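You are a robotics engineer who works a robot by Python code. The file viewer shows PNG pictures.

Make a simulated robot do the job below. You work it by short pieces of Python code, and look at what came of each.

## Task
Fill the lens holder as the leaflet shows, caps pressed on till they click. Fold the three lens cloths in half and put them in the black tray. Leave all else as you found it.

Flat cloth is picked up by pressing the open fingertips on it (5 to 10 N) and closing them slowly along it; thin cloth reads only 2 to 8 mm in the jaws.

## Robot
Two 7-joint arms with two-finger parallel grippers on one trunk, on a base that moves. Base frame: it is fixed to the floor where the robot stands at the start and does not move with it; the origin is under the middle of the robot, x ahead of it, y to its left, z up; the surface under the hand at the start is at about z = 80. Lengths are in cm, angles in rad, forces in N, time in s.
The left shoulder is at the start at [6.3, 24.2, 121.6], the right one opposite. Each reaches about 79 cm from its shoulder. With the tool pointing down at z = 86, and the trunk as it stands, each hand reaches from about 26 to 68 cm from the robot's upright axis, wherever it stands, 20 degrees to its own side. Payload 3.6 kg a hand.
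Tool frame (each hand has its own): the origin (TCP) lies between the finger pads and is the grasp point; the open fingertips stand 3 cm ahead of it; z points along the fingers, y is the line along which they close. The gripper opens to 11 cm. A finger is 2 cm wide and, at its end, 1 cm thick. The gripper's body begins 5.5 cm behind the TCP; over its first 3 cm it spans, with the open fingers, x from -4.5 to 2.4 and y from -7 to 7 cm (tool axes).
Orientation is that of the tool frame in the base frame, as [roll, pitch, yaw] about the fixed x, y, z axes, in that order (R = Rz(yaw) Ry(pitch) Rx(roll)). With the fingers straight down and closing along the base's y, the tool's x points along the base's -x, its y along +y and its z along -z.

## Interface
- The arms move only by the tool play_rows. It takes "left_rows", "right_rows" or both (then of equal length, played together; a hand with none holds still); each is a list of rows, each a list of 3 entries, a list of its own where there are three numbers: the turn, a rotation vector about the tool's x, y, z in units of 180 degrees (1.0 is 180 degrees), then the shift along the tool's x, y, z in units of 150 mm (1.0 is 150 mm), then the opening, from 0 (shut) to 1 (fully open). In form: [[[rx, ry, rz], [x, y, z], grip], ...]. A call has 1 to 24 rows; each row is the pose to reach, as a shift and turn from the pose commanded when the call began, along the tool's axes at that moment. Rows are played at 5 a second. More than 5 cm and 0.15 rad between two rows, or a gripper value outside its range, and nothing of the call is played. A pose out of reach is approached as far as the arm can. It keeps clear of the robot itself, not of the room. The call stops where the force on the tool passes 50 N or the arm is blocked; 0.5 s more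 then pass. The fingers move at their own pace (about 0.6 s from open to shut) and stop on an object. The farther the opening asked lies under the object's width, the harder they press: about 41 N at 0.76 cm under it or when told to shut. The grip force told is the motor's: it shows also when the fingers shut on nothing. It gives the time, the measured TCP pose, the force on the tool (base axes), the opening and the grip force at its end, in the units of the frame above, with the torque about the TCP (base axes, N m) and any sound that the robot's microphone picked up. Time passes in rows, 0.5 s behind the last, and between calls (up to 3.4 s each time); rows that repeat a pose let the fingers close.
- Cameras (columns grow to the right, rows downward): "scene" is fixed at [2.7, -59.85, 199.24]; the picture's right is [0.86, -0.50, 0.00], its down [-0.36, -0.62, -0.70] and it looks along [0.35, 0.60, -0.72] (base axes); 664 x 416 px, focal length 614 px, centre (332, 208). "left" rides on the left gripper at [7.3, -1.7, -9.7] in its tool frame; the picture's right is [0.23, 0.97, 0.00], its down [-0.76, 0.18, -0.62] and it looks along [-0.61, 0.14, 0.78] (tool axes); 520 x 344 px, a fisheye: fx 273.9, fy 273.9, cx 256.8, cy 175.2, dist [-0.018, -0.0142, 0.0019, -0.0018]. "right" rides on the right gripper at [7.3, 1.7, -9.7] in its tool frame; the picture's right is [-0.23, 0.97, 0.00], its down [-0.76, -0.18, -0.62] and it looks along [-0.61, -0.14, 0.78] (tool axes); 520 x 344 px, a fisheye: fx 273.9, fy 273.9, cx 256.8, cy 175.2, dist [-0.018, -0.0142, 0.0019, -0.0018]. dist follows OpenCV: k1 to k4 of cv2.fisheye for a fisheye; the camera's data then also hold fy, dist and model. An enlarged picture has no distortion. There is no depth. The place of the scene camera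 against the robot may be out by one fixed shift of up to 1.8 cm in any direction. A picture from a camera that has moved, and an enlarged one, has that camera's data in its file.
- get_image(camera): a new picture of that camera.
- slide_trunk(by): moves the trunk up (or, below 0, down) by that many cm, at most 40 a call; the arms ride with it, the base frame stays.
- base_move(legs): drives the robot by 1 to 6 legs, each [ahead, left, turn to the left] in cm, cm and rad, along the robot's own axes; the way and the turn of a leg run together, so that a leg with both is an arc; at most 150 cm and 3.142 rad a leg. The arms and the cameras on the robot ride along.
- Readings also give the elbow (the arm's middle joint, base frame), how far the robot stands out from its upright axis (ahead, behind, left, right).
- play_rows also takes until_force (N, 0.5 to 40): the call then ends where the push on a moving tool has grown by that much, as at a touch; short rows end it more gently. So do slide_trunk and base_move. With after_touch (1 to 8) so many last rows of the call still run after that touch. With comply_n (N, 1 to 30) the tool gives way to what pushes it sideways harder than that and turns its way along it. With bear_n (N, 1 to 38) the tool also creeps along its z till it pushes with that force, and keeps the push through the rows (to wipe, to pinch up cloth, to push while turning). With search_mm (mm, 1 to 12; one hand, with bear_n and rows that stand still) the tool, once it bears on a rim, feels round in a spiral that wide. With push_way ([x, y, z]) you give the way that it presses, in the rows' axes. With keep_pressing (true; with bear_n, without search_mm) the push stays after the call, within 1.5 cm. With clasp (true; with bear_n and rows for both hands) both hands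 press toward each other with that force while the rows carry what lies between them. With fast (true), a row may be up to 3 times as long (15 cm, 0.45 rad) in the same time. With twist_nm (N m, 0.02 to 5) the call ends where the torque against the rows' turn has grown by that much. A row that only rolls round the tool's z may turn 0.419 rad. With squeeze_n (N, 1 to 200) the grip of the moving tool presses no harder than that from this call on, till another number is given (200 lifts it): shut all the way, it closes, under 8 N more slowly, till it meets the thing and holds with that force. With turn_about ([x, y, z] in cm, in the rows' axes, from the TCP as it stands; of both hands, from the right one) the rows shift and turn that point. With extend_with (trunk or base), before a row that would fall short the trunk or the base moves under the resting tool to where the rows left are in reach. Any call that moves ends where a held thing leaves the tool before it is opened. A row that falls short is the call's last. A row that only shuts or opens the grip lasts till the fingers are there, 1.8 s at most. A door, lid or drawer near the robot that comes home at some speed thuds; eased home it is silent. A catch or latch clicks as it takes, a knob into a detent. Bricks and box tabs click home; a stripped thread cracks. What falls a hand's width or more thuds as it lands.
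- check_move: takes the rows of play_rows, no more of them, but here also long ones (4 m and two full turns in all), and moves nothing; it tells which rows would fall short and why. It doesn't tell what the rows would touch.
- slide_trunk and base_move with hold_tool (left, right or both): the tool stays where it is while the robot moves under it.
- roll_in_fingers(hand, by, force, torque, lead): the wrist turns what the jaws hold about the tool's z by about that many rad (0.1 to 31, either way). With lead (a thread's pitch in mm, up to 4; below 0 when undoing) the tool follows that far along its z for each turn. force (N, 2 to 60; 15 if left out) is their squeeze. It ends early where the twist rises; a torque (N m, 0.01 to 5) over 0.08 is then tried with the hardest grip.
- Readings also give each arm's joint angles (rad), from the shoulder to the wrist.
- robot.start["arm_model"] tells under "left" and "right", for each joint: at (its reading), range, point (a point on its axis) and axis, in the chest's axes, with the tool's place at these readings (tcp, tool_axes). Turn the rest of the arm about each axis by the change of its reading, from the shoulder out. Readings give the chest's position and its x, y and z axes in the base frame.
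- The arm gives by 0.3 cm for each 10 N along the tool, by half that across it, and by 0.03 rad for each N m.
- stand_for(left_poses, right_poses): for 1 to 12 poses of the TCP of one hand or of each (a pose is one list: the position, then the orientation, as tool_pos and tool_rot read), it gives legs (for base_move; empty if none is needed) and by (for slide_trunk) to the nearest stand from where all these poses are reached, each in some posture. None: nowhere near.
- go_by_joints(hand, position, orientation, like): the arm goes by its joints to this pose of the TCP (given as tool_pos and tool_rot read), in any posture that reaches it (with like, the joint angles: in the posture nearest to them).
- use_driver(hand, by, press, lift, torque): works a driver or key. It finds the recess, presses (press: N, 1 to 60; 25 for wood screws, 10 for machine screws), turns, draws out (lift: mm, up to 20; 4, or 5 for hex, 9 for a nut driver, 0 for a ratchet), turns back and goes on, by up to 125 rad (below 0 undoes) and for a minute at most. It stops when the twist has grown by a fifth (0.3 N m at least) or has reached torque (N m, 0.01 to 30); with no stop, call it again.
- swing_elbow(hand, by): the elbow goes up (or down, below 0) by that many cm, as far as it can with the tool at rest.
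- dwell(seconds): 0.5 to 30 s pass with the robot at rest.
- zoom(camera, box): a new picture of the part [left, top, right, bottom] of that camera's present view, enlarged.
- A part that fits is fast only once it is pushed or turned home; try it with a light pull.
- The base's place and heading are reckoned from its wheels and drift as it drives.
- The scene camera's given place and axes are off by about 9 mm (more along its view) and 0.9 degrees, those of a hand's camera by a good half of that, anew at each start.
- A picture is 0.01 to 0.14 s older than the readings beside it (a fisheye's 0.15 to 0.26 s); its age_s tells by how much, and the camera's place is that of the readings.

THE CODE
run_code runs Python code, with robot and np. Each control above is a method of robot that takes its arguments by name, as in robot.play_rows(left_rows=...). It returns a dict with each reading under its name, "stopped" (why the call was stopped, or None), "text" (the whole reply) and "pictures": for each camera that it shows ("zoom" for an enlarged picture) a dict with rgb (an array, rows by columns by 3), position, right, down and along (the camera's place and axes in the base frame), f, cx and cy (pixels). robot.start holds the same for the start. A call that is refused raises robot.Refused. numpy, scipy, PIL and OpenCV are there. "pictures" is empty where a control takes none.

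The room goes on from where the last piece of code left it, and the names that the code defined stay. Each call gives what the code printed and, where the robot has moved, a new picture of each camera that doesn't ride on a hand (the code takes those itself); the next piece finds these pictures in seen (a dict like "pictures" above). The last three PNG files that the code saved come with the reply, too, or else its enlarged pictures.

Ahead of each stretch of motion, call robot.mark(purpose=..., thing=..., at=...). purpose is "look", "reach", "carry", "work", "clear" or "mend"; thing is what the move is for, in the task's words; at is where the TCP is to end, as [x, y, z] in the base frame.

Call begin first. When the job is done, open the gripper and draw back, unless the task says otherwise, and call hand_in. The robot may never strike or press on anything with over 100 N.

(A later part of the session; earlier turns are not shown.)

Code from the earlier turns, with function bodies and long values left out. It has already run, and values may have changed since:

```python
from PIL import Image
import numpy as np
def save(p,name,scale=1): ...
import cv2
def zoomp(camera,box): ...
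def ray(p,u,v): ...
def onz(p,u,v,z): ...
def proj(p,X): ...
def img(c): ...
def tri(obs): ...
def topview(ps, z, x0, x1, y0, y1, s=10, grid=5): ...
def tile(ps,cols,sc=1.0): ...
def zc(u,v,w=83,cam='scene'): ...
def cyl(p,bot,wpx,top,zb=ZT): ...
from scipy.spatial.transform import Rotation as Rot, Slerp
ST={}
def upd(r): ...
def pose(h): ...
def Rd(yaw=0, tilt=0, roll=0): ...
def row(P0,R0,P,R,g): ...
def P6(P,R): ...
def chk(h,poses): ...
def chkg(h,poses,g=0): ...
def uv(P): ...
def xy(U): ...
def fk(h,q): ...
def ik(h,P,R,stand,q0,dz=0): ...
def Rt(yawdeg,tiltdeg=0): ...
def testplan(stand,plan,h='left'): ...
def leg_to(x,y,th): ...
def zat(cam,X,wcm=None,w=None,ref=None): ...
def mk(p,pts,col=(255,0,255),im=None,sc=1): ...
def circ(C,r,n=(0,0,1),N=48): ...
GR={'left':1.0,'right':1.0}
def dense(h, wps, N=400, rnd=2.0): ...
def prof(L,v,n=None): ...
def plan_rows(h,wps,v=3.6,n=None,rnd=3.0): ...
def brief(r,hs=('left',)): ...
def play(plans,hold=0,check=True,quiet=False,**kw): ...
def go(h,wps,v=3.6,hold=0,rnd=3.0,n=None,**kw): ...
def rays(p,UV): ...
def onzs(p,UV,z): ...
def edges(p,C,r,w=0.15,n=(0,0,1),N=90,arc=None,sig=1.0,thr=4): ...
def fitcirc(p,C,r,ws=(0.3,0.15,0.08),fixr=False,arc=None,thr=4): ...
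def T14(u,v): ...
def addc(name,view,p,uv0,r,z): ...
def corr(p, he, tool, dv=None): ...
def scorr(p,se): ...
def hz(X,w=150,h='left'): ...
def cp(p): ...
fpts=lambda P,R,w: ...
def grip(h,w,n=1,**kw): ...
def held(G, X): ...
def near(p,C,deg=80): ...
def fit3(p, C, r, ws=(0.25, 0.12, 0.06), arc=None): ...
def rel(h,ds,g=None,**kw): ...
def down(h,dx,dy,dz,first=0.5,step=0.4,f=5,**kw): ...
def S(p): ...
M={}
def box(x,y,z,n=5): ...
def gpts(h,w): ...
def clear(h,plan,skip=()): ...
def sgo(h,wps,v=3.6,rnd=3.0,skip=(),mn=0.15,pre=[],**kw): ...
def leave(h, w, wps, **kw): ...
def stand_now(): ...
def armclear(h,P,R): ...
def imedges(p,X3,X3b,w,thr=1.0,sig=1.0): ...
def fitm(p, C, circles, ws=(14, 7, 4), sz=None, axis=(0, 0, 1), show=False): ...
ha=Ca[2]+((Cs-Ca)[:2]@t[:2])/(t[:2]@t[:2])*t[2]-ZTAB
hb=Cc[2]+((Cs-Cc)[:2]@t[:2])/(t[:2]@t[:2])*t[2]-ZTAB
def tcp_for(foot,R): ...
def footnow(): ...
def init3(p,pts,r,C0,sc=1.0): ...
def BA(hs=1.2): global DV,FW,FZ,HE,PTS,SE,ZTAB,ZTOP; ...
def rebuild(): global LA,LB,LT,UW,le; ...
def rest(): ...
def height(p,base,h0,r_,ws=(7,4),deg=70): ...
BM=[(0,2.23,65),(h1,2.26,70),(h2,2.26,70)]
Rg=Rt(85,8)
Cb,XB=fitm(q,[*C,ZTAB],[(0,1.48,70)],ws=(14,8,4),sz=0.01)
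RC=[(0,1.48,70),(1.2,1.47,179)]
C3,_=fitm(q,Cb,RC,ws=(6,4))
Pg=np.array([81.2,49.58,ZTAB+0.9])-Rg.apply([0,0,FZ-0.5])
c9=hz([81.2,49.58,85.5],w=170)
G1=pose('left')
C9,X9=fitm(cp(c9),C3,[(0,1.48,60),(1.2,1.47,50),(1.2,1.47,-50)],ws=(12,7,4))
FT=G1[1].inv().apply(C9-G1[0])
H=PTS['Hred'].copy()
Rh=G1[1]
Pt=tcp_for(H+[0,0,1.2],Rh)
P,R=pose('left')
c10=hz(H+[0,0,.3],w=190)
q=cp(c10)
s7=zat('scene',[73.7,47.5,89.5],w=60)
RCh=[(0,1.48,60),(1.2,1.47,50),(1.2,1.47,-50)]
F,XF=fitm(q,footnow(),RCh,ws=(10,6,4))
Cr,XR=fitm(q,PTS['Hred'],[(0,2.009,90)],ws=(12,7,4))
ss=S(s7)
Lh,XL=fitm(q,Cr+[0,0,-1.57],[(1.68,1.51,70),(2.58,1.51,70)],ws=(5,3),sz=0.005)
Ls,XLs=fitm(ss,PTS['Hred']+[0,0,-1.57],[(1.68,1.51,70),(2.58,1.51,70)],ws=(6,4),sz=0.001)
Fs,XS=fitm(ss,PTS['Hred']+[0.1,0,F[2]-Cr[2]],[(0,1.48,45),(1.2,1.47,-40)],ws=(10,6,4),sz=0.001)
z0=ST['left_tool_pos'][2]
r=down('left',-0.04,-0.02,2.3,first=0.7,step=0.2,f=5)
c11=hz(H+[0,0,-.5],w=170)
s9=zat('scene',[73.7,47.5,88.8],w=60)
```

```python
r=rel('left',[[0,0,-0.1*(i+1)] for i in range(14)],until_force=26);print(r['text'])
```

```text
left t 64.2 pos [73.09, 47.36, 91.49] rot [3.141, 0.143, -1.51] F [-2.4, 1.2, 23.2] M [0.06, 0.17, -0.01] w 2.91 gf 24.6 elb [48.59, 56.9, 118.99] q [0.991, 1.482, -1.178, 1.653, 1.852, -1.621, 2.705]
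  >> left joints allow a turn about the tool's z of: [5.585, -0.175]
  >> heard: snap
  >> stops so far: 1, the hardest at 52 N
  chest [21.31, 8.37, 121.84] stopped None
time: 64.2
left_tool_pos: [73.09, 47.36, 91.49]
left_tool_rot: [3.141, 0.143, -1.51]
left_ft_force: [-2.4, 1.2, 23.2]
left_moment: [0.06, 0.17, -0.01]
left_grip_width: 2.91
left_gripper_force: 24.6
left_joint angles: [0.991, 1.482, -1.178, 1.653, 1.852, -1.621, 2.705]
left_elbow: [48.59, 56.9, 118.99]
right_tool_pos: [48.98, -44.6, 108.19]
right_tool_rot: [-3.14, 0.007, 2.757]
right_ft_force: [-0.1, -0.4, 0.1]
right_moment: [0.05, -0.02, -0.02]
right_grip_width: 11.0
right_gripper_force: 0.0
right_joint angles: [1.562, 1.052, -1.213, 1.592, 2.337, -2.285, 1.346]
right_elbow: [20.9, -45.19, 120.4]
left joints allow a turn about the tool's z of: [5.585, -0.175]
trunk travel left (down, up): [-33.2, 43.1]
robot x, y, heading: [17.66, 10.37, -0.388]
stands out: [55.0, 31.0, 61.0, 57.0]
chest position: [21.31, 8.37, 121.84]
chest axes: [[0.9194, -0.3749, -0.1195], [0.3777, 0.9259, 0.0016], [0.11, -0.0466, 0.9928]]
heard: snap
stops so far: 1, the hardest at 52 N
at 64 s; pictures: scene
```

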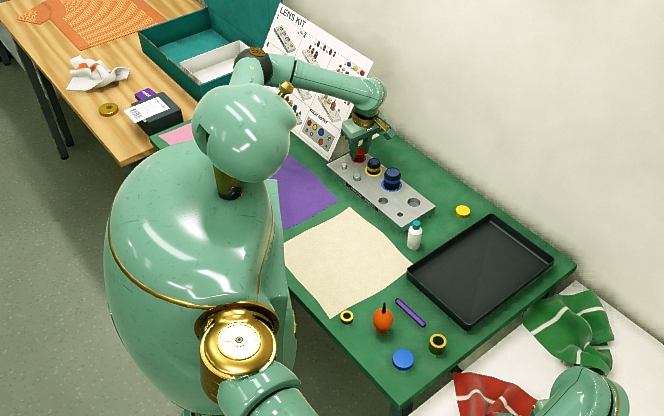

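```python
def unload_leave(h,zc,zfree,w,wps,**kw):
    # zc: commanded height; zfree: height at which the push is gone
    P,R=pose(h);Pc=np.r_[P[:2],zc];Pf=np.r_[P[:2],zfree]
    ST[h+'_tool_pos']=Pf.tolist();GR[h]=w/11
    assert clear(h,plan_rows(h,wps,1.0,None,3.0),kw.pop('skip',()))>=0.15
    pl=[((Pc+Pf)/2,R,0),(Pf,R,0)]+[(Pf,R,w/11)]*3+plan_rows(h,wps,kw.pop('v',3.0),None,3.0)
    ST[h+'_tool_pos']=Pc.tolist()
    return play({h:pl},**kw)
M['redlens']['z1']=ZTOP-1.57+4.25
C=M['yelcap']['c'];P,R=pose('left')
Rg=Rt(0,0);Pg=np.array([*C,ZTAB+0.35+FZ])
robot.mark(purpose='reach',thing='yellow cap',at=Pg.round(1).tolist())
wps=[(np.r_[P[:2],96.3],R),(xy([84,22,97.5]),Rt(40),5.0),(Pg+[-0.5,0.5,7],Rg,5.2),(Pg+[0,0,3.0],Rg,5.2)]
r=unload_leave('left',90.46,91.7,4.2,wps,v=3.3);rest()
c5=hz([*C,85.5],w=170);q=cp(c5)
YC=[(0,1.8,70),(1.2,1.78,179)]
C3,XB=fitm(q,[*C,ZTAB],YC,ws=(16,10,6,4),sz=0.1)
s8=zat('scene',[87,17.8,86],w=60);Cs,XS=fitm(S(s8),[*C,ZTAB],YC,ws=(10,6,4),sz=0.001)
s9=zat('scene',[74,43,89],w=70)
Image.fromarray(tile([mk(q,XB,sc=1.2),mk(S(s8),XS),s9['rgb']],3)).save('a.png')
```

```text
clear {'redlens': (0.6, 'fing', 0), 'peg1': (1.63, 'fing', 0), 'holder': (1.99, 'fing', 0), 'yelcap': (2.39, 'fing', 55), 'bluelens': (2.73, 'fing', 32)}
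left t 69.4 pos [86.51, 18.22, 90.87] rot [3.14, -0.005, -3.001] F [-0.1, -0.1, 0.3] M [0.0, -0.02, 0.0] w 5.11 gf 0.1 elb [61.9, 33.31, 111.21] q [1.257, 0.545, -1.021, 0.899, 1.712, -1.918, 1.4]
  >> left joints allow a turn about the tool's z of: [4.363, -1.571]
  >> stops so far: 1, the hardest at 52 N
  chest [21.55, 8.45, 121.83] stopped None
  fit [86.76 18.35 84.81] res px 0.54 124 / 126
  fit [86.41 18.44 84.78] res px 0.61 121 / 126
at 70 s; pictures: scene, a.png
```

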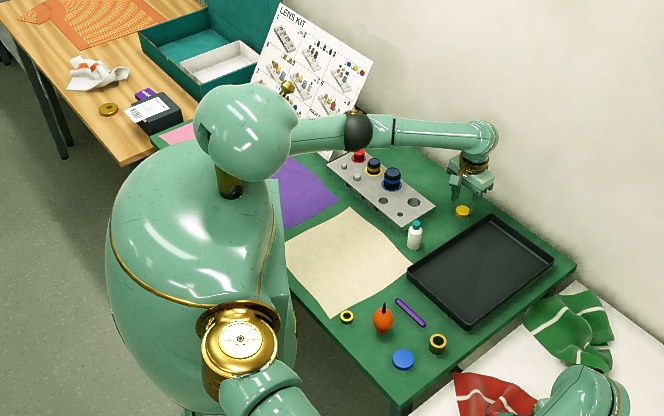

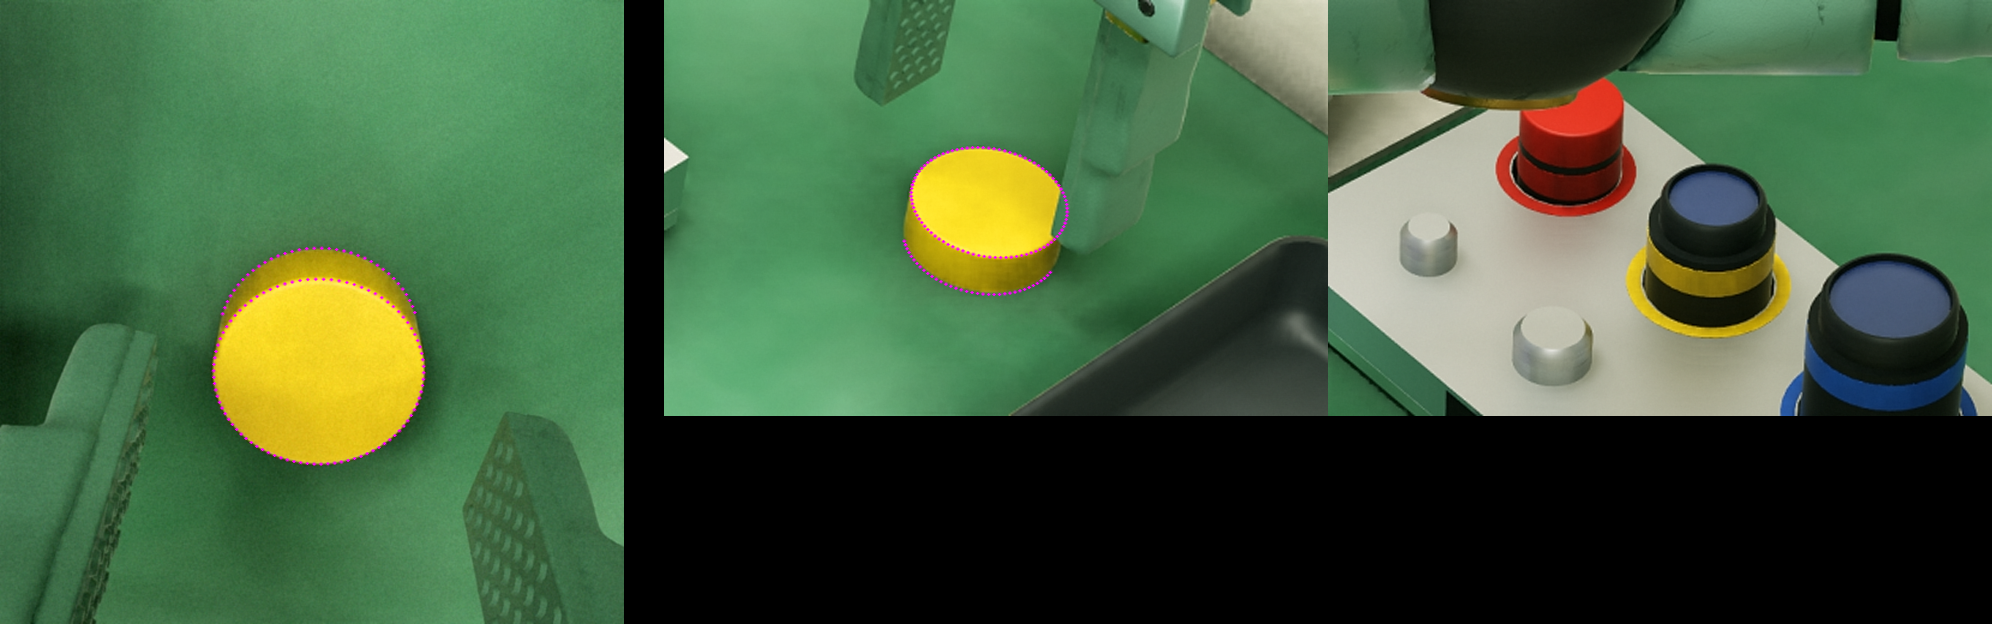

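```python
def pickcap(name,C3,Rg,w,model_h,zt=0.35):
    global G1,FT,C9
    Pg=np.array([C3[0],C3[1],C3[2]+zt+FZ])
    r=sgo('left',[(Pg+[0,0,1.8],Rg,w),(Pg,Rg,w)],v=0.9,rnd=0.6,until_force=6,skip=(name,),mn=0.1)
    assert not r['stopped']
    r=grip('left',0,squeeze_n=30)
    c9=hz(C3+[0,0,.6],w=190);G1=pose('left');C9,X9=fitm(cp(c9),C3,model_h,ws=(12,7,4));FT=G1[1].inv().apply(C9-G1[0]);print('FT',FT)
    return r,mk(cp(c9),X9,sc=1.2)
YCh=[(0,1.8,60),(1.2,1.78,50),(1.2,1.78,-50)]
r,im0=pickcap('yelcap',C3,Rg,5.0,YCh);assert 3.2<r['left_grip_width']<3.8
H=PTS['Hyel'].copy();H[2]=M['yellens']['z1'];Rh=G1[1];Pt=tcp_for(H+[0,0,1.2],Rh);P,R=pose('left')
robot.mark(purpose='carry',thing='yellow cap',at=(Pt-[0,0,2.2]).round(1).tolist())
del M['yelcap']
r=sgo('left',[(P+[-0.5,1,7.5],R),(xy([83,24,97.6]),Rh),(Pt+[0,0,1.8],Rh),(Pt,Rh)],v=3.0,rnd=2.5);rest()
c10=hz(H+[0,0,-.3],w=200);q=cp(c10);s7=zat('scene',[74.7,41.3,90.3],w=60);ss=S(s7)
F,XF=fitm(q,footnow(),YCh,ws=(10,6,4))
Cr,XR=fitm(q,PTS['Hyel']+[0,0,.1],[(0,2.305,90)],ws=(8,6,4))
Lh,XL=fitm(q,Cr+[0,0,-1.57],[(ha,1.80,70),(hb,1.80,70)],ws=(5,3),sz=0.005)
Ls,XLs=fitm(ss,PTS['Hyel']+[0,0,-1.57],[(ha,1.80,70),(hb,1.80,70)],ws=(6,4),sz=0.001)
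Fs,XS=fitm(ss,PTS['Hyel']+[0,0,F[2]-Cr[2]],[(0,1.8,45),(1.2,1.78,-40)],ws=(10,6,4),sz=0.001)
print('hand',(Lh-F).round(2),(Cr-F).round(2),'scene',(Ls-Fs).round(2))
Image.fromarray(tile([mk(q,np.vstack([XF,XR,XL]),sc=1.5),mk(ss,np.vstack([XLs,XS]),sc=1.4)],2)).save('a.png')
```

```text
clear {'table': (0.38, 'fing', 4)}
left t 71.6 pos [86.78, 18.35, 87.97] rot [3.14, -0.003, -2.999] F [-0.2, 0.1, 0.2] M [0.0, -0.03, 0.0] w 5.11 gf 0.1 elb [61.61, 32.3, 110.31] q [1.229, 0.508, -1.019, 0.81, 1.646, -1.826, 1.311]
  >> left joints allow a turn about the tool's z of: [4.189, -1.571]
  >> stops so far: 1, the hardest at 52 N
  chest [21.54, 8.48, 121.84] stopped None
left t 73.0 pos [86.79, 18.31, 87.97] rot [-3.142, 0.0, -2.992] F [0.1, 0.1, 0.0] M [-0.02, 0.01, 0.0] w 3.48 gf 24.0 elb [61.6, 32.3, 110.2] q [1.227, 0.51, -1.019, 0.815, 1.644, -1.822, 1.319]
  >> left joints allow a turn about the tool's z of: [4.189, -1.571]
  >> stops so far: 1, the hardest at 52 N
  chest [21.55, 8.48, 121.83] stopped None
  fit [86.87 18.36 84.87] res px 0.49 81 / 83
FT [-0.08848985  0.03918643  3.10282276]
clear {'table': (0.79, 'fing', 0), 'yellens': (1.51, 'fing', 36), 'bluelens': (2.77, 'fing', 29)}
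left t 76.3 pos [74.03, 41.53, 94.71] rot [-3.138, -0.005, -2.992] F [-0.3, -0.2, -0.1] M [0.01, -0.04, 0.01] w 3.48 gf 24.1 elb [49.41, 56.2, 118.01] q [0.878, 1.431, -0.915, 1.709, 1.983, -1.726, 1.316]
  >> left joints allow a turn about the tool's z of: [4.363, -1.571]
  >> stops so far: 1, the hardest at 52 N
  chest [21.54, 8.49, 121.83] stopped None
  fit [74.06 41.67 91.51] res px 0.5 82 / 83
  fit [74.03 41.43 87.27] res px 0.0 46 / 46
  fit [74.02 41.37 85.7 ] res px 0.57 69 / 72
  fit [74.07 41.53 85.63] res px 0.08 70 / 72
  fit [74.41 41.33 91.43] res px 1.74 24 / 44
hand [-0.04 -0.3  -5.8 ] [-0.02 -0.24 -4.23] scene [-0.34  0.21 -5.8 ]
at 77 s; pictures: scene, a.png
```

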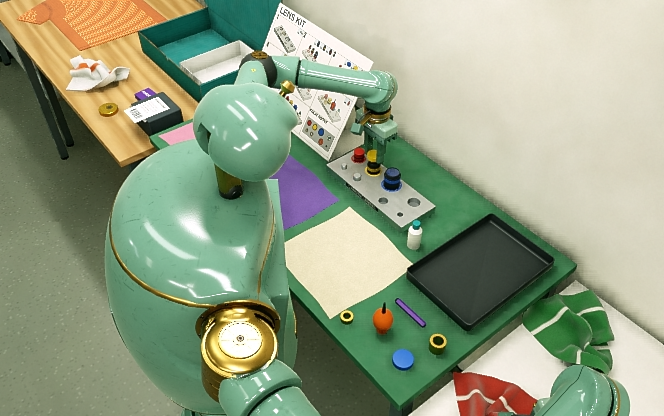

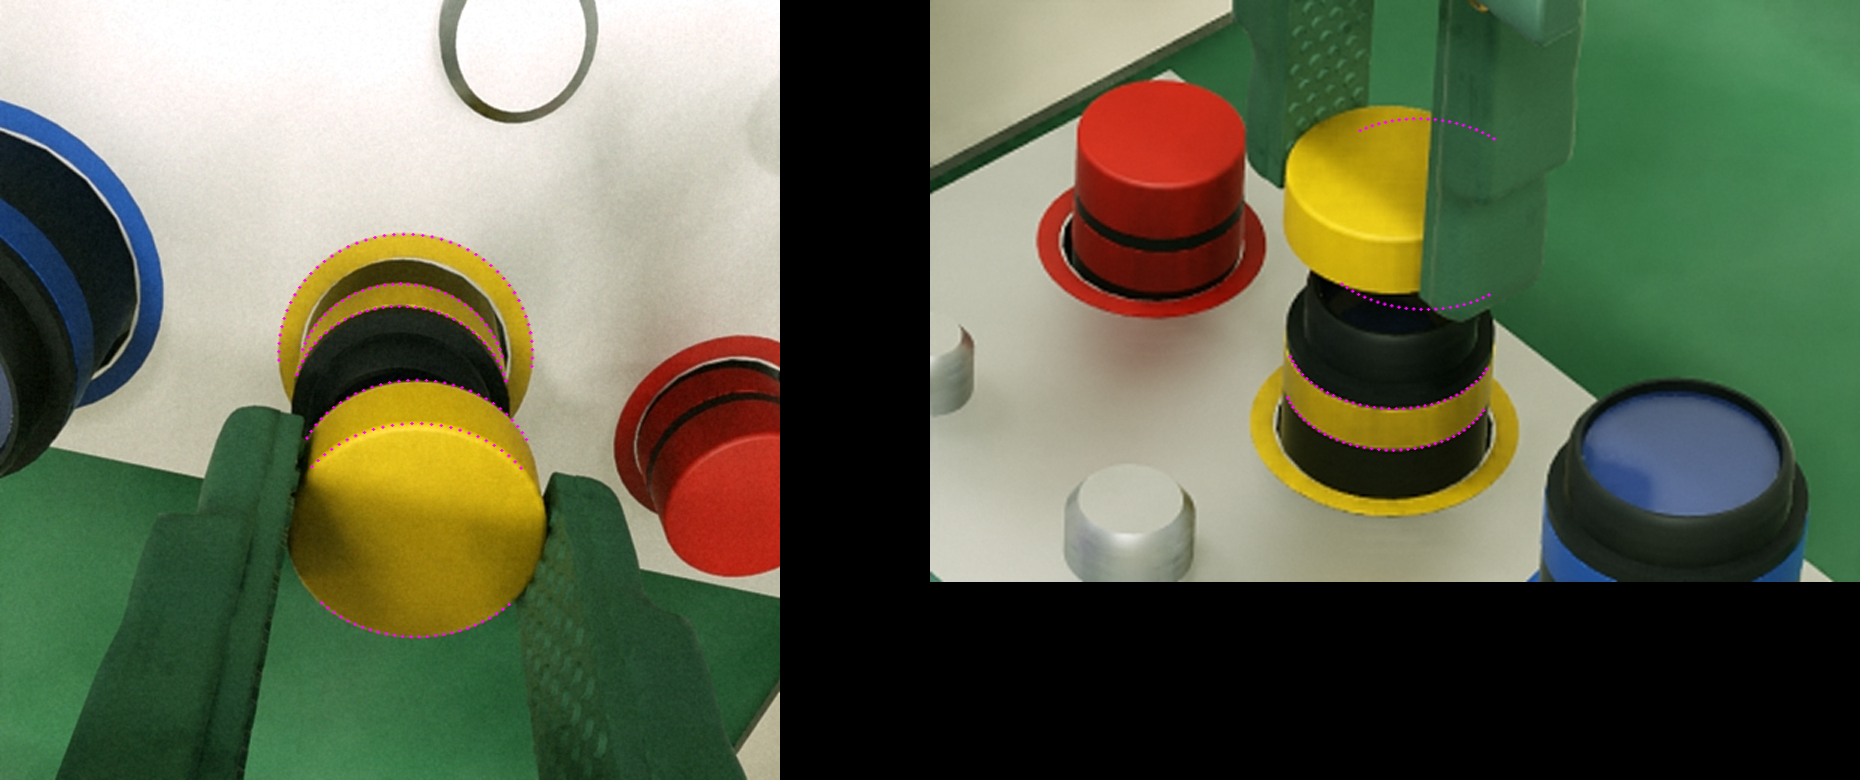

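```python
robot.mark(purpose='work',thing='yellow cap',at=[74.0,41.27,92.5])
z0=ST['left_tool_pos'][2]
r=down('left',-0.03,-0.26,2.4,first=0.7,step=0.2,f=5);z1=r['left_tool_pos'][2];print('sank',z0-z1)
if z0-z1>1.8:
    r=rel('left',[[0,0,-0.1*(i+1)] for i in range(14)],until_force=26)
rest()
c11=hz(H+[0,0,-.5],w=190);s9=zat('scene',[74.7,41.3,89.8],w=60)
Image.fromarray(tile([cv2.resize(c11['rgb'],None,fx=1.2,fy=1.2),cv2.resize(s9['rgb'],None,fx=1.3,fy=1.3)],2)).save('a.png')
```

```text
left t 79.6 pos [73.98, 41.33, 92.64] rot [-3.138, -0.005, -2.99] F [-0.6, 0.4, 2.0] M [-0.03, -0.04, 0.01] w 3.48 gf 24.1 elb [49.72, 56.0, 117.3] q [0.845, 1.408, -0.929, 1.689, 1.934, -1.667, 1.293]
  >> left joints allow a turn about the tool's z of: [4.363, -1.745]
  >> stops so far: 1, the hardest at 52 N
  >> stopped in row 11 (left hand): the force on the tool changed by as much as was asked; the commanded pose now lies on the row's line, as far along as the tool got
  chest [21.52, 8.48, 121.84] stopped stopped in row 11 (left hand): the force on the tool changed by as much as was asked; the commanded pose now lies on the row's line, as far along as the tool got
sank 2.030000000000001
left t 82.7 pos [73.98, 41.35, 92.5] rot [-3.138, 0.004, -2.989] F [-1.6, 0.8, 26.7] M [0.08, 0.02, -0.01] w 3.48 gf 24.3 elb [49.72, 55.9, 117.19] q [0.836, 1.407, -0.927, 1.682, 1.922, -1.649, 1.283]
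  >> left joints allow a turn about the tool's z of: [4.189, -1.745]
  >> heard: snap
  >> stops so far: 1, the hardest at 52 N
  chest [21.3, 8.37, 121.85] stopped None
at 83 s; pictures: scene, a.png
```

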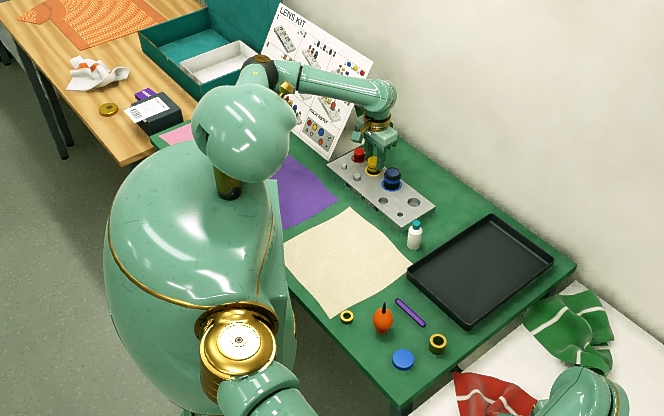

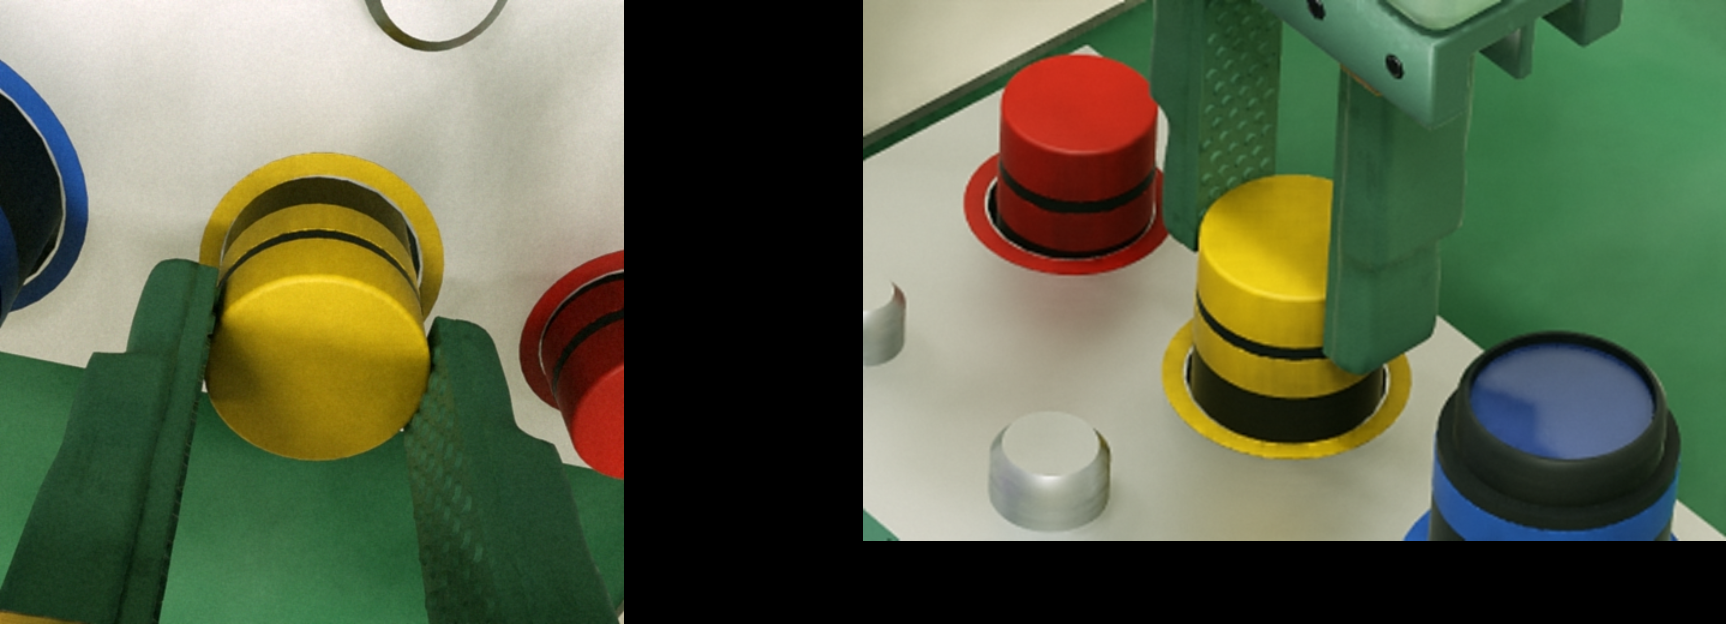

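```python
M['yellens']['z1']=ZTOP-1.57+5.1
C=M['bluecap']['c'];P,R=pose('left')
for yw in (-30,-60,-90):
    Rg=Rt(yw,0);Pg=np.array([*C,ZTAB+0.35+FZ])
    print(yw,chkg('left',[(P+[0,0,6],R),(xy([64,5,101]),Rt(yw/2)),(Pg+[0,0,9],Rg),(Pg,Rg)])[:250]);armclear('left',Pg,Rg);clear('left',[(Pg+[0,0,dz],Rg,6/11) for dz in(0,2,4,6)])
for n,yw in (('smalltube',-45),('smalltube',-90),('bigtube',-60),('blower',-60)):
    Rg=Rt(yw,0);Pg=np.array([*M[n]['c'],ZTAB+0.35+FZ])
    print(n,yw,chkg('left',[(P+[0,0,6],R),(xy([64,5,101]),Rt(yw/2)),(Pg+[0,0,9],Rg),(Pg,Rg)])[:250])
```

```text
-30 every row is in reach
forearm axis to leaflet 40.8 elbow [ 59.  10. 106.] wrist [ 47.  -16.4 106.9] [ 1.15  0.03 -1.49  1.63  1.72 -2.04  2.25]
clear {'table': (0.35, 'fing', 0), 'blower': (0.43, 'body', 0), 'bluecap': (0.84, 'fing', 0)}
-60 every row is in reach
forearm axis to leaflet 40.7 elbow [ 59.  10. 105.] wrist [ 47.  -16.4 106.9] [ 1.14  0.03 -1.46  1.63  1.72 -2.07  1.73]
clear {'table': (0.35, 'fing', 0), 'bluecap': (0.84, 'fing', 0), 'blower': (1.92, 'body', 0)}
-90 every row is in reach
forearm axis to leaflet 40.6 elbow [ 58.  10. 105.] wrist [ 47.  -16.4 106.9] [ 1.12  0.03 -1.44  1.63  1.71 -2.09  1.21]
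clear {'table': (0.35, 'fing', 0), 'bluecap': (0.84, 'fing', 0), 'blower': (1.5, 'cam', 0), 'bigtube': (2.04, 'fing', 0)}
smalltube -45 left hand would fall short: row 3, 4 (row 3: the arm would meet the robot's body; short by 2.8 cm and 0.052 rad; another posture of the arm reaches the last pose; with extend_with the robot looks for a place from which the rows are in reach)
smalltube -90 every row is in reach
bigtube -60 every row is in reach
blower -60 every row is in reach
at 83 s; pictures: scene
```

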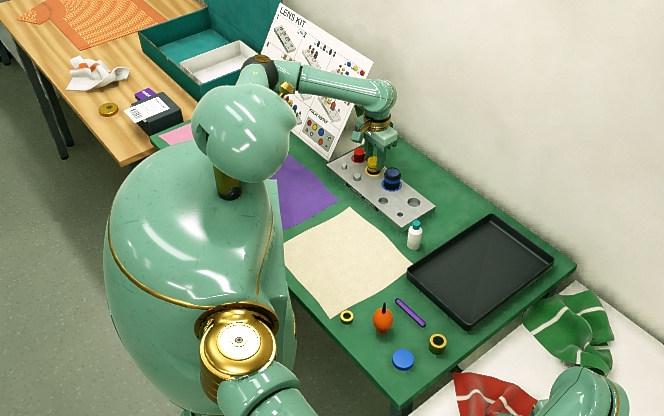

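```python
Rg=Rt(-60,0);Pg=np.array([*C,ZTAB+0.35+FZ])
robot.mark(purpose='reach',thing='blue cap',at=Pg.round(1).tolist())
wps=[(np.r_[P[:2],97.5],R),(xy([66,8,101]),Rt(-25),5.6),(Pg+[2,0.5,11],Rg,6.0),(Pg+[0,0,3.6],Rg,6.0)]
r=unload_leave('left',91.24,92.65,4.7,wps,v=3.8);rest()
c5=hz([*C,85.5],w=180);q=cp(c5)
BC=[(0,2.17,70),(1.45,2.15,179)]
s8=zat('scene',[49.1,-9.7,86],w=70);Cs,XS=fitm(S(s8),[*C,ZTAB],BC,ws=(10,6,4),sz=0.001)
C3,XB=fitm(q,[*C,ZTAB],BC,ws=(20,12,6,4),sz=0.1)
Image.fromarray(tile([mk(q,XB,sc=1.4),mk(S(s8),XS,sc=1.2)],2)).save('a.png')
```

```text
clear {'yellens': (0.42, 'fing', 0), 'bluelens': (1.4, 'fing', 0), 'redlens': (1.58, 'fing', 0), 'blower': (2.32, 'fing', 51), 'bluecap': (2.55, 'fing', 69)}
left t 89.7 pos [48.56, -9.33, 91.6] rot [-3.138, -0.002, 2.232] F [0.3, -0.2, -0.4] M [0.02, 0.04, 0.0] w 5.97 gf 0.1 elb [55.89, 18.1, 104.6] q [1.096, 0.016, -1.326, 1.702, 1.845, -2.32, 1.864]
  >> left joints allow a turn about the tool's z of: [5.061, -1.222]
  >> stops so far: 1, the hardest at 52 N
  chest [21.56, 8.45, 121.81] stopped None
  fit [48.8  -9.36 84.78] res px 1.04 72 / 126
  fit [48.66 -9.66 84.94] res px 0.51 110 / 126
at 90 s; pictures: scene, a.png
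```

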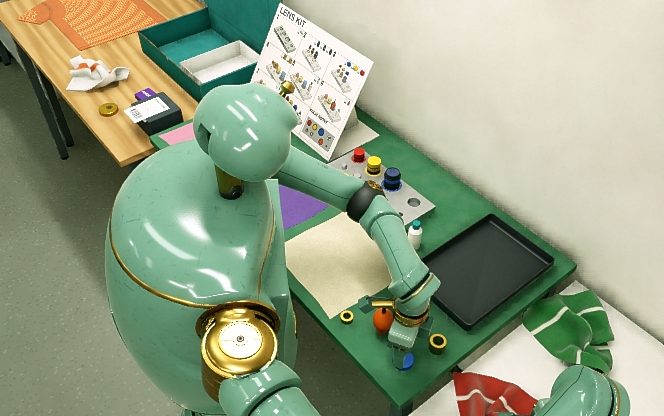

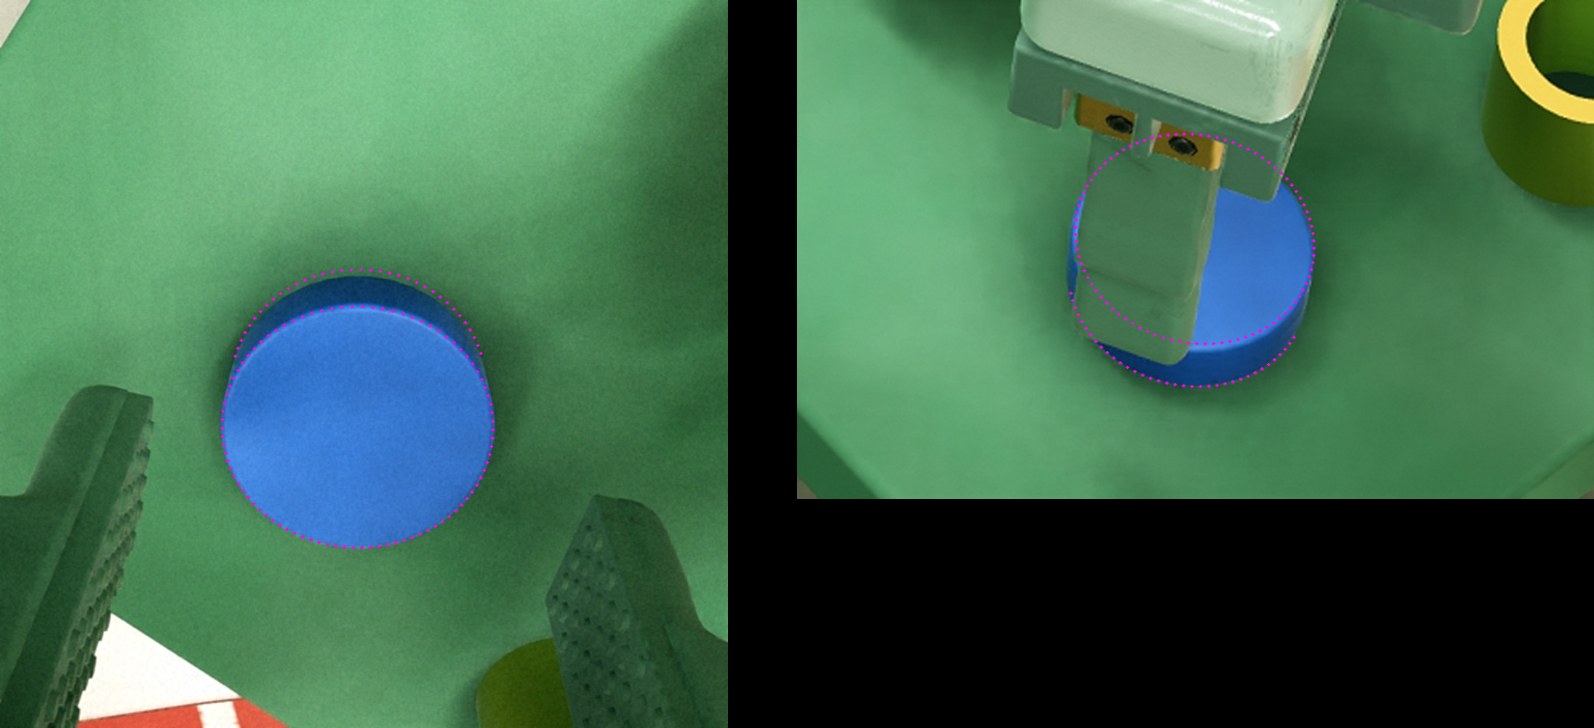

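```python
BC=[(0,2.19,70),(1.2,2.17,179)];C3,XB=fitm(q,C3+[0,0,.1],BC,ws=(10,6,4),sz=0.15)
BCh=[(0,2.19,60),(1.2,2.17,50),(1.2,2.17,-50)]
C3[2]=min(C3[2],ZTAB+0.2)
r,im0=pickcap('bluecap',C3,Rg,5.8,BCh);assert 4.0<r['left_grip_width']<4.6
H=PTS['Hblue'].copy();H[2]=M['bluelens']['z1'];Rh=Rot.from_euler('z',np.radians(60))*G1[1];Pt=tcp_for(H+[0,0,1.2],Rh);P,R=pose('left')
robot.mark(purpose='carry',thing='blue cap',at=(Pt-[0,0,2.2]).round(1).tolist())
del M['bluecap']
r=sgo('left',[(P+[0.5,-0.3,8],R),(xy([54,-12,100]),Rot.from_euler('z',np.radians(10))*R),(xy([70,8,100.5]),Rot.from_euler('z',np.radians(40))*R),(Pt+[0,0,2.2],Rh),(Pt,Rh)],v=3.6,rnd=3);rest()
c10=hz(H+[0,0,-.8],w=210);q=cp(c10);s7=zat('scene',[75.7,34.2,91],w=66);ss=S(s7)
F,XF=fitm(q,footnow(),BCh,ws=(10,6,4))
Cr,XR=fitm(q,PTS['Hblue']+[0,0,.1],[(0,2.70,90)],ws=(8,6,4))
Lh,XL=fitm(q,Cr+[0,0,-1.57],BM[1:],ws=(5,3),sz=0.005)
Ls,XLs=fitm(ss,PTS['Hblue']+[0,0,-1.57],BM[1:],ws=(6,4),sz=0.001)
Fs=Ls+(F-Lh);XS=np.vstack([circ(Fs,2.19),circ(Fs+[0,0,1.2],2.17)])
print('hand',(Lh-F).round(2),(Cr-F).round(2))
Image.fromarray(tile([mk(q,np.vstack([XF,XR,XL]),sc=1.5),mk(ss,np.vstack([XLs,XS]),sc=1.4)],2)).save('a.png')
```

```text
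fit [48.7  -9.7  85.07] res px 0.42 124 / 126
clear {'table': (0.55, 'fing', 5), 'blower': (2.07, 'body', 3)}
left t 92.1 pos [48.69, -9.69, 88.11] rot [-3.137, -0.002, 2.243] F [0.4, -0.4, 1.0] M [-0.05, 0.04, 0.01] w 5.97 gf 0.0 elb [54.39, 18.41, 102.47] q [1.011, 0.007, -1.325, 1.635, 1.7, -2.251, 1.759]
  >> left joints allow a turn about the tool's z of: [4.887, -1.222]
  >> stops so far: 1, the hardest at 52 N
  chest [21.55, 8.47, 121.81] stopped None
left t 93.4 pos [48.69, -9.68, 88.15] rot [3.14, 0.0, 2.241] F [-0.6, 0.6, 1.0] M [0.05, 0.05, 0.0] w 4.26 gf 24.4 elb [54.39, 18.3, 102.61] q [1.016, 0.005, -1.332, 1.635, 1.702, -2.255, 1.765]
  >> left joints allow a turn about the tool's z of: [4.887, -1.222]
  >> stops so far: 1, the hardest at 52 N
  chest [21.54, 8.47, 121.81] stopped None
  fit [48.66 -9.72 85.1 ] res px 0.51 81 / 83
FT [-0.01062144 -0.05167749  3.04581549]
clear {'table': (0.98, 'fing', 0), 'bluelens': (1.45, 'fing', 64), 'blower': (2.07, 'body', 0)}
left t 97.9 pos [75.09, 34.53, 95.77] rot [3.14, -0.007, -2.995] F [-0.3, 0.2, -0.1] M [-0.03, -0.04, 0.02] w 4.26 gf 25.1 elb [52.8, 52.91, 114.69] q [0.939, 1.239, -0.853, 1.726, 1.991, -1.958, 1.573]
  >> left joints allow a turn about the tool's z of: [4.887, -1.396]
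  >> stops so far: 1, the hardest at 52 N
  chest [21.55, 8.48, 121.86] stopped None
  fit [75.09 34.55 92.66] res px 0.03 82 / 83
  fit [75.15 34.33 87.36] res px 0.0 46 / 46
  fit [75.21 34.33 85.79] res px 0.48 64 / 72
  fit [75.21 34.54 85.63] res px 0.44 70 / 72
hand [ 0.12 -0.22 -6.87] [ 0.06 -0.22 -5.3 ]
at 98 s; pictures: scene, a.png
```

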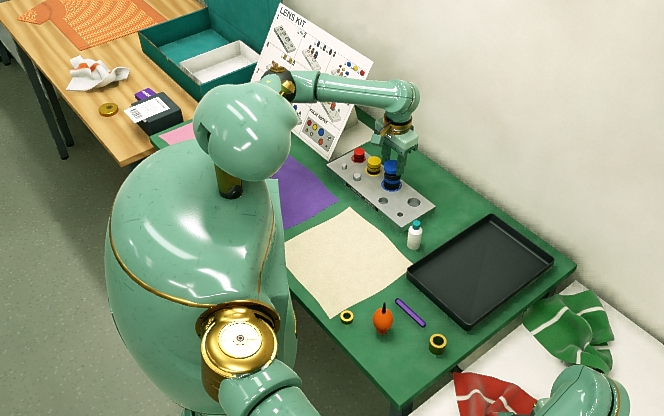

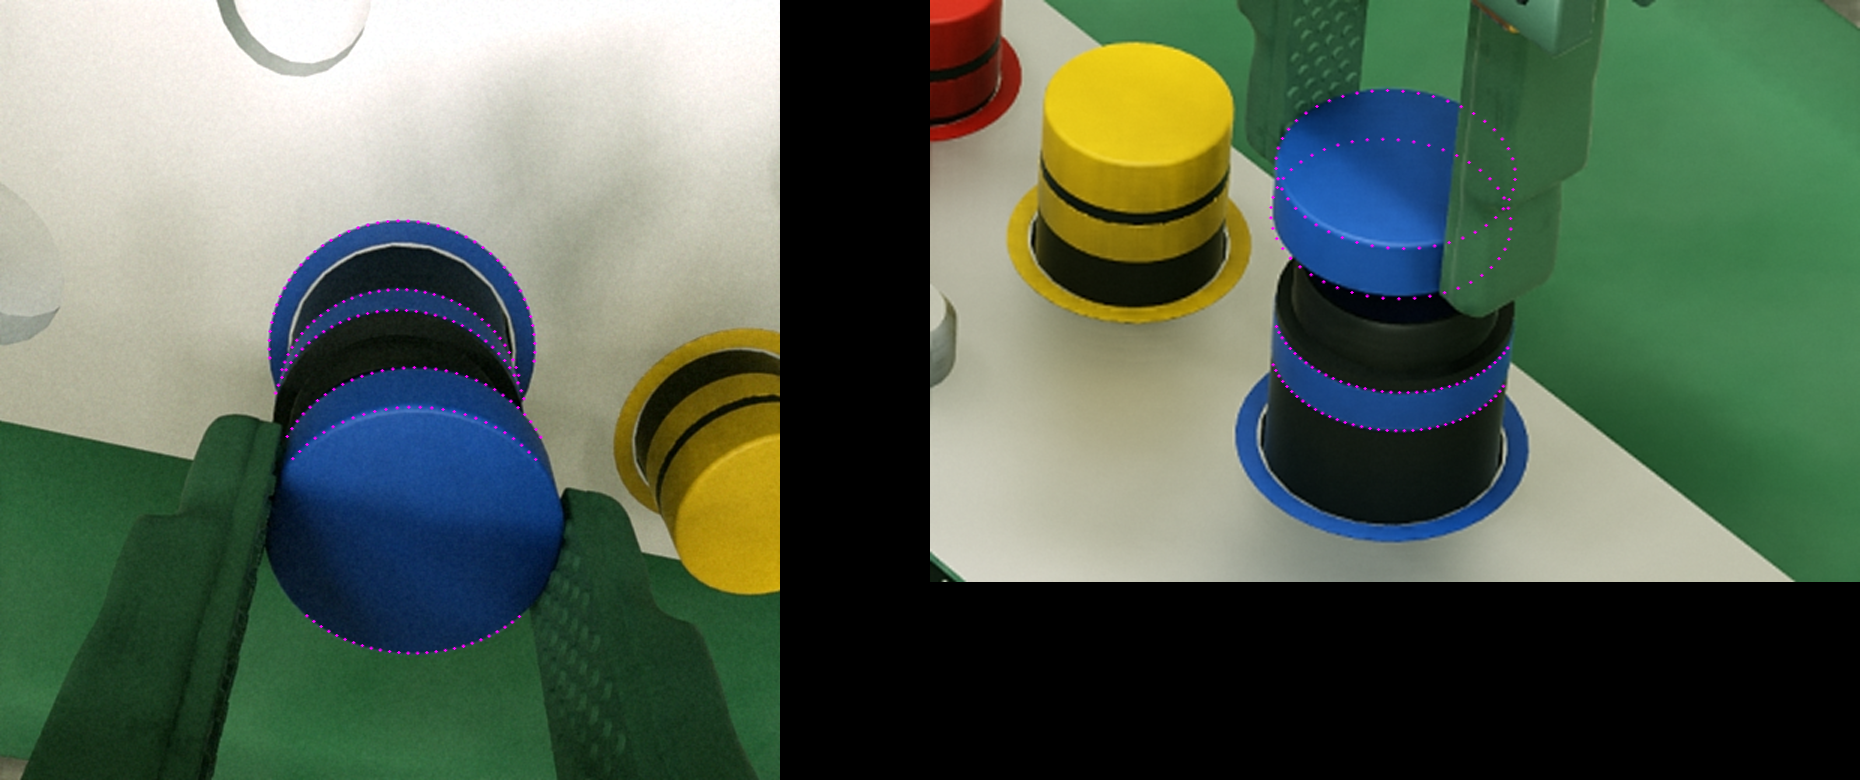

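```python
robot.mark(purpose='work',thing='blue cap',at=[75.18,34.31,93.7])
z0=ST['left_tool_pos'][2]
r=down('left',0.08,-0.22,2.3,first=0.6,step=0.2,f=5);z1=r['left_tool_pos'][2];print('sank',z0-z1)
if z0-z1>1.6:
    r=rel('left',[[0,0,-0.1*(i+1)] for i in range(14)],until_force=26)
rest()
c11=hz(H+[0,0,-.5],w=210);s9=zat('scene',[75.7,34.2,90.5],w=66)
Image.fromarray(tile([cv2.resize(c11['rgb'],None,fx=1.2,fy=1.2),cv2.resize(s9['rgb'],None,fx=1.3,fy=1.3)],2)).save('a.png')
```

```text
left t 101.2 pos [75.27, 34.25, 93.94] rot [3.14, -0.007, -2.995] F [-0.2, 0.2, 1.9] M [-0.01, 0.05, 0.01] w 4.26 gf 24.1 elb [52.89, 52.5, 113.91] q [0.908, 1.215, -0.857, 1.702, 1.941, -1.911, 1.545]
  >> left joints allow a turn about the tool's z of: [4.712, -1.396]
  >> stops so far: 1, the hardest at 52 N
  >> stopped in row 11 (left hand): the force on the tool changed by as much as was asked; the commanded pose now lies on the row's line, as far along as the tool got
  chest [21.53, 8.49, 121.86] stopped stopped in row 11 (left hand): the force on the tool changed by as much as was asked; the commanded pose now lies on the row's line, as far along as the tool got
sank 1.8500000000000085
left t 104.7 pos [75.31, 34.29, 93.78] rot [-3.14, 0.005, -2.993] F [-1.0, -0.6, 4.7] M [-0.03, 0.01, 0.0] w 4.26 gf 24.5 elb [52.8, 52.7, 113.9] q [0.895, 1.22, -0.853, 1.709, 1.922, -1.887, 1.534]
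  >> left joints allow a turn about the tool's z of: [4.712, -1.396]
  >> heard: snap
  >> stops so far: 1, the hardest at 52 N
  >> stopped in row 14 (left hand): the force on the tool changed by as much as was asked; the commanded pose now lies on the row's line, as far along as the tool got
  chest [21.51, 8.46, 121.85] stopped stopped in row 14 (left hand): the force on the tool changed by as much as was asked; the commanded pose now lies on the row's line, as far along as the tool got
at 105 s; pictures: scene, a.png
```

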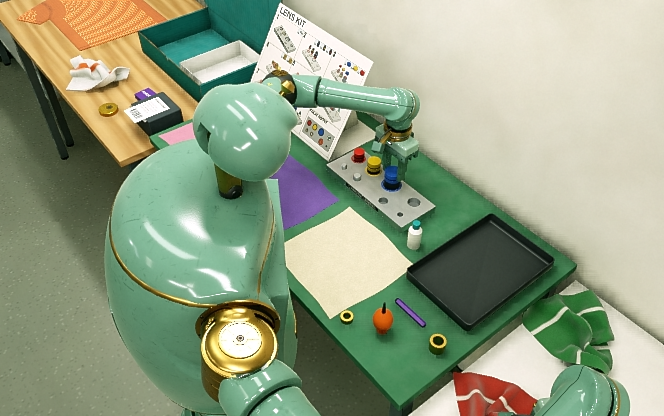

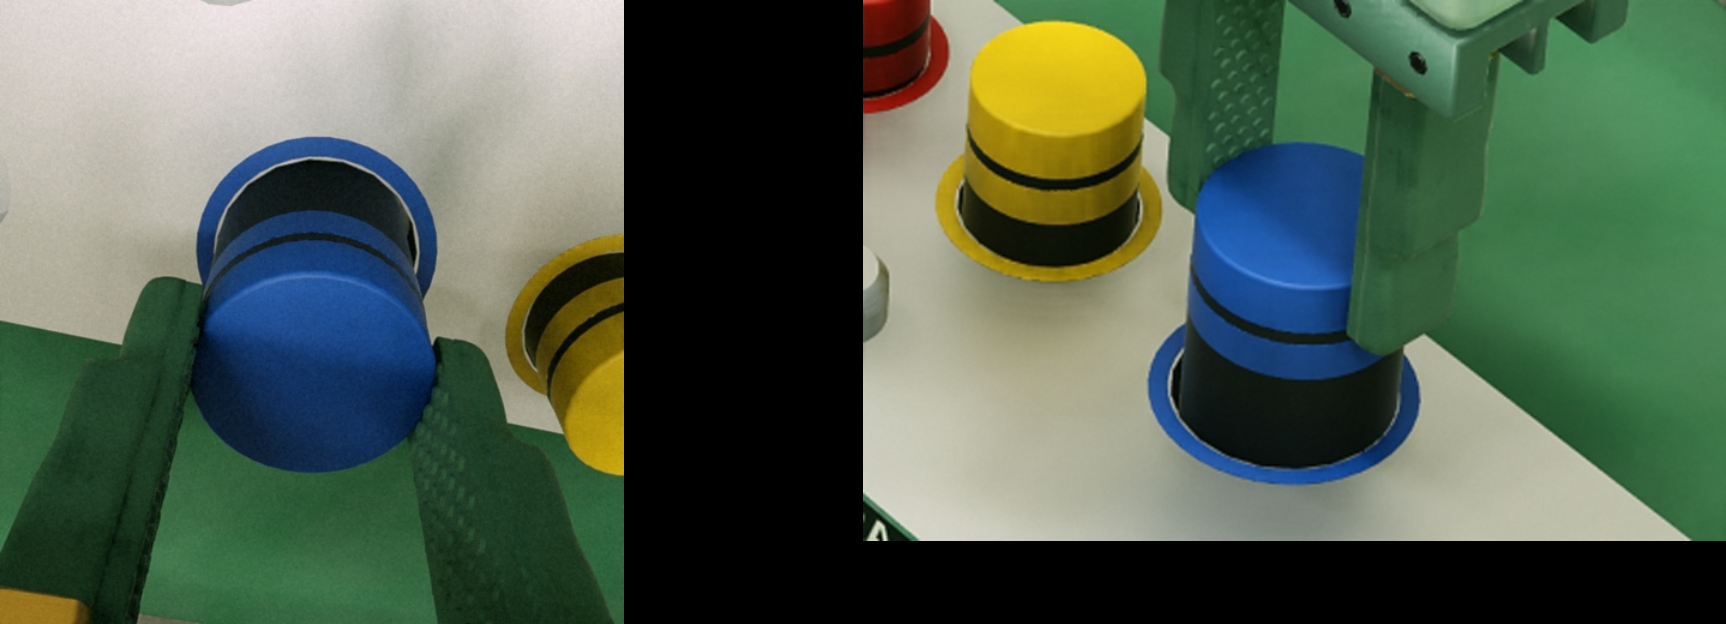

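```python
M['bluelens']['z1']=ZTOP-1.57+6.3
C=M['smalltube']['c'];P,R=pose('left')
Rg=Rt(-90,0);Pg=np.array([*C,ZTAB+0.5+FZ])
robot.mark(purpose='reach',thing='small brass tube',at=Pg.round(1).tolist())
wps=[(np.r_[P[:2],98],R),(xy([60,11,99.5]),Rt(-55),4.6),(Pg+[0.7,0.9,8],Rg,4.4),(Pg+[0,0,3.4],Rg,4.3)]
r=leave('left',5.5,wps,v=3.8);rest()
c5=hz([*C,85.5],w=160);q=cp(c5)
STm=[(0,1.375,70),(1.45,1.375,179),(1.45,0.885,179)]
C3,XB=fitm(q,[*C,ZTAB+.2],STm,ws=(20,12,6,4),sz=0.15)
Image.fromarray(tile([mk(q,XB,sc=1.4),img('left')],2)).save('a.png')
```

```text
clear {'bluelens': (0.31, 'fing', 0), 'yellens': (1.91, 'fing', 0), 'blower': (2.25, 'body', 58), 'smalltube': (2.6, 'fing', 58)}
left t 109.9 pos [43.93, 5.34, 91.41] rot [-3.138, -0.002, 1.712] F [-0.1, -0.2, -0.1] M [0.0, -0.01, 0.0] w 4.35 gf 0.1 elb [57.2, 29.8, 102.39] q [0.981, 0.384, -1.393, 2.316, 1.944, -2.456, 1.679]
  >> left joints allow a turn about the tool's z of: [4.712, -0.349]
  >> stops so far: 1, the hardest at 52 N
  chest [21.56, 8.46, 121.81] stopped None
  fit [43.75  5.15 85.19] res px 0.51 215 / 216
at 110 s; pictures: scene, a.png
```

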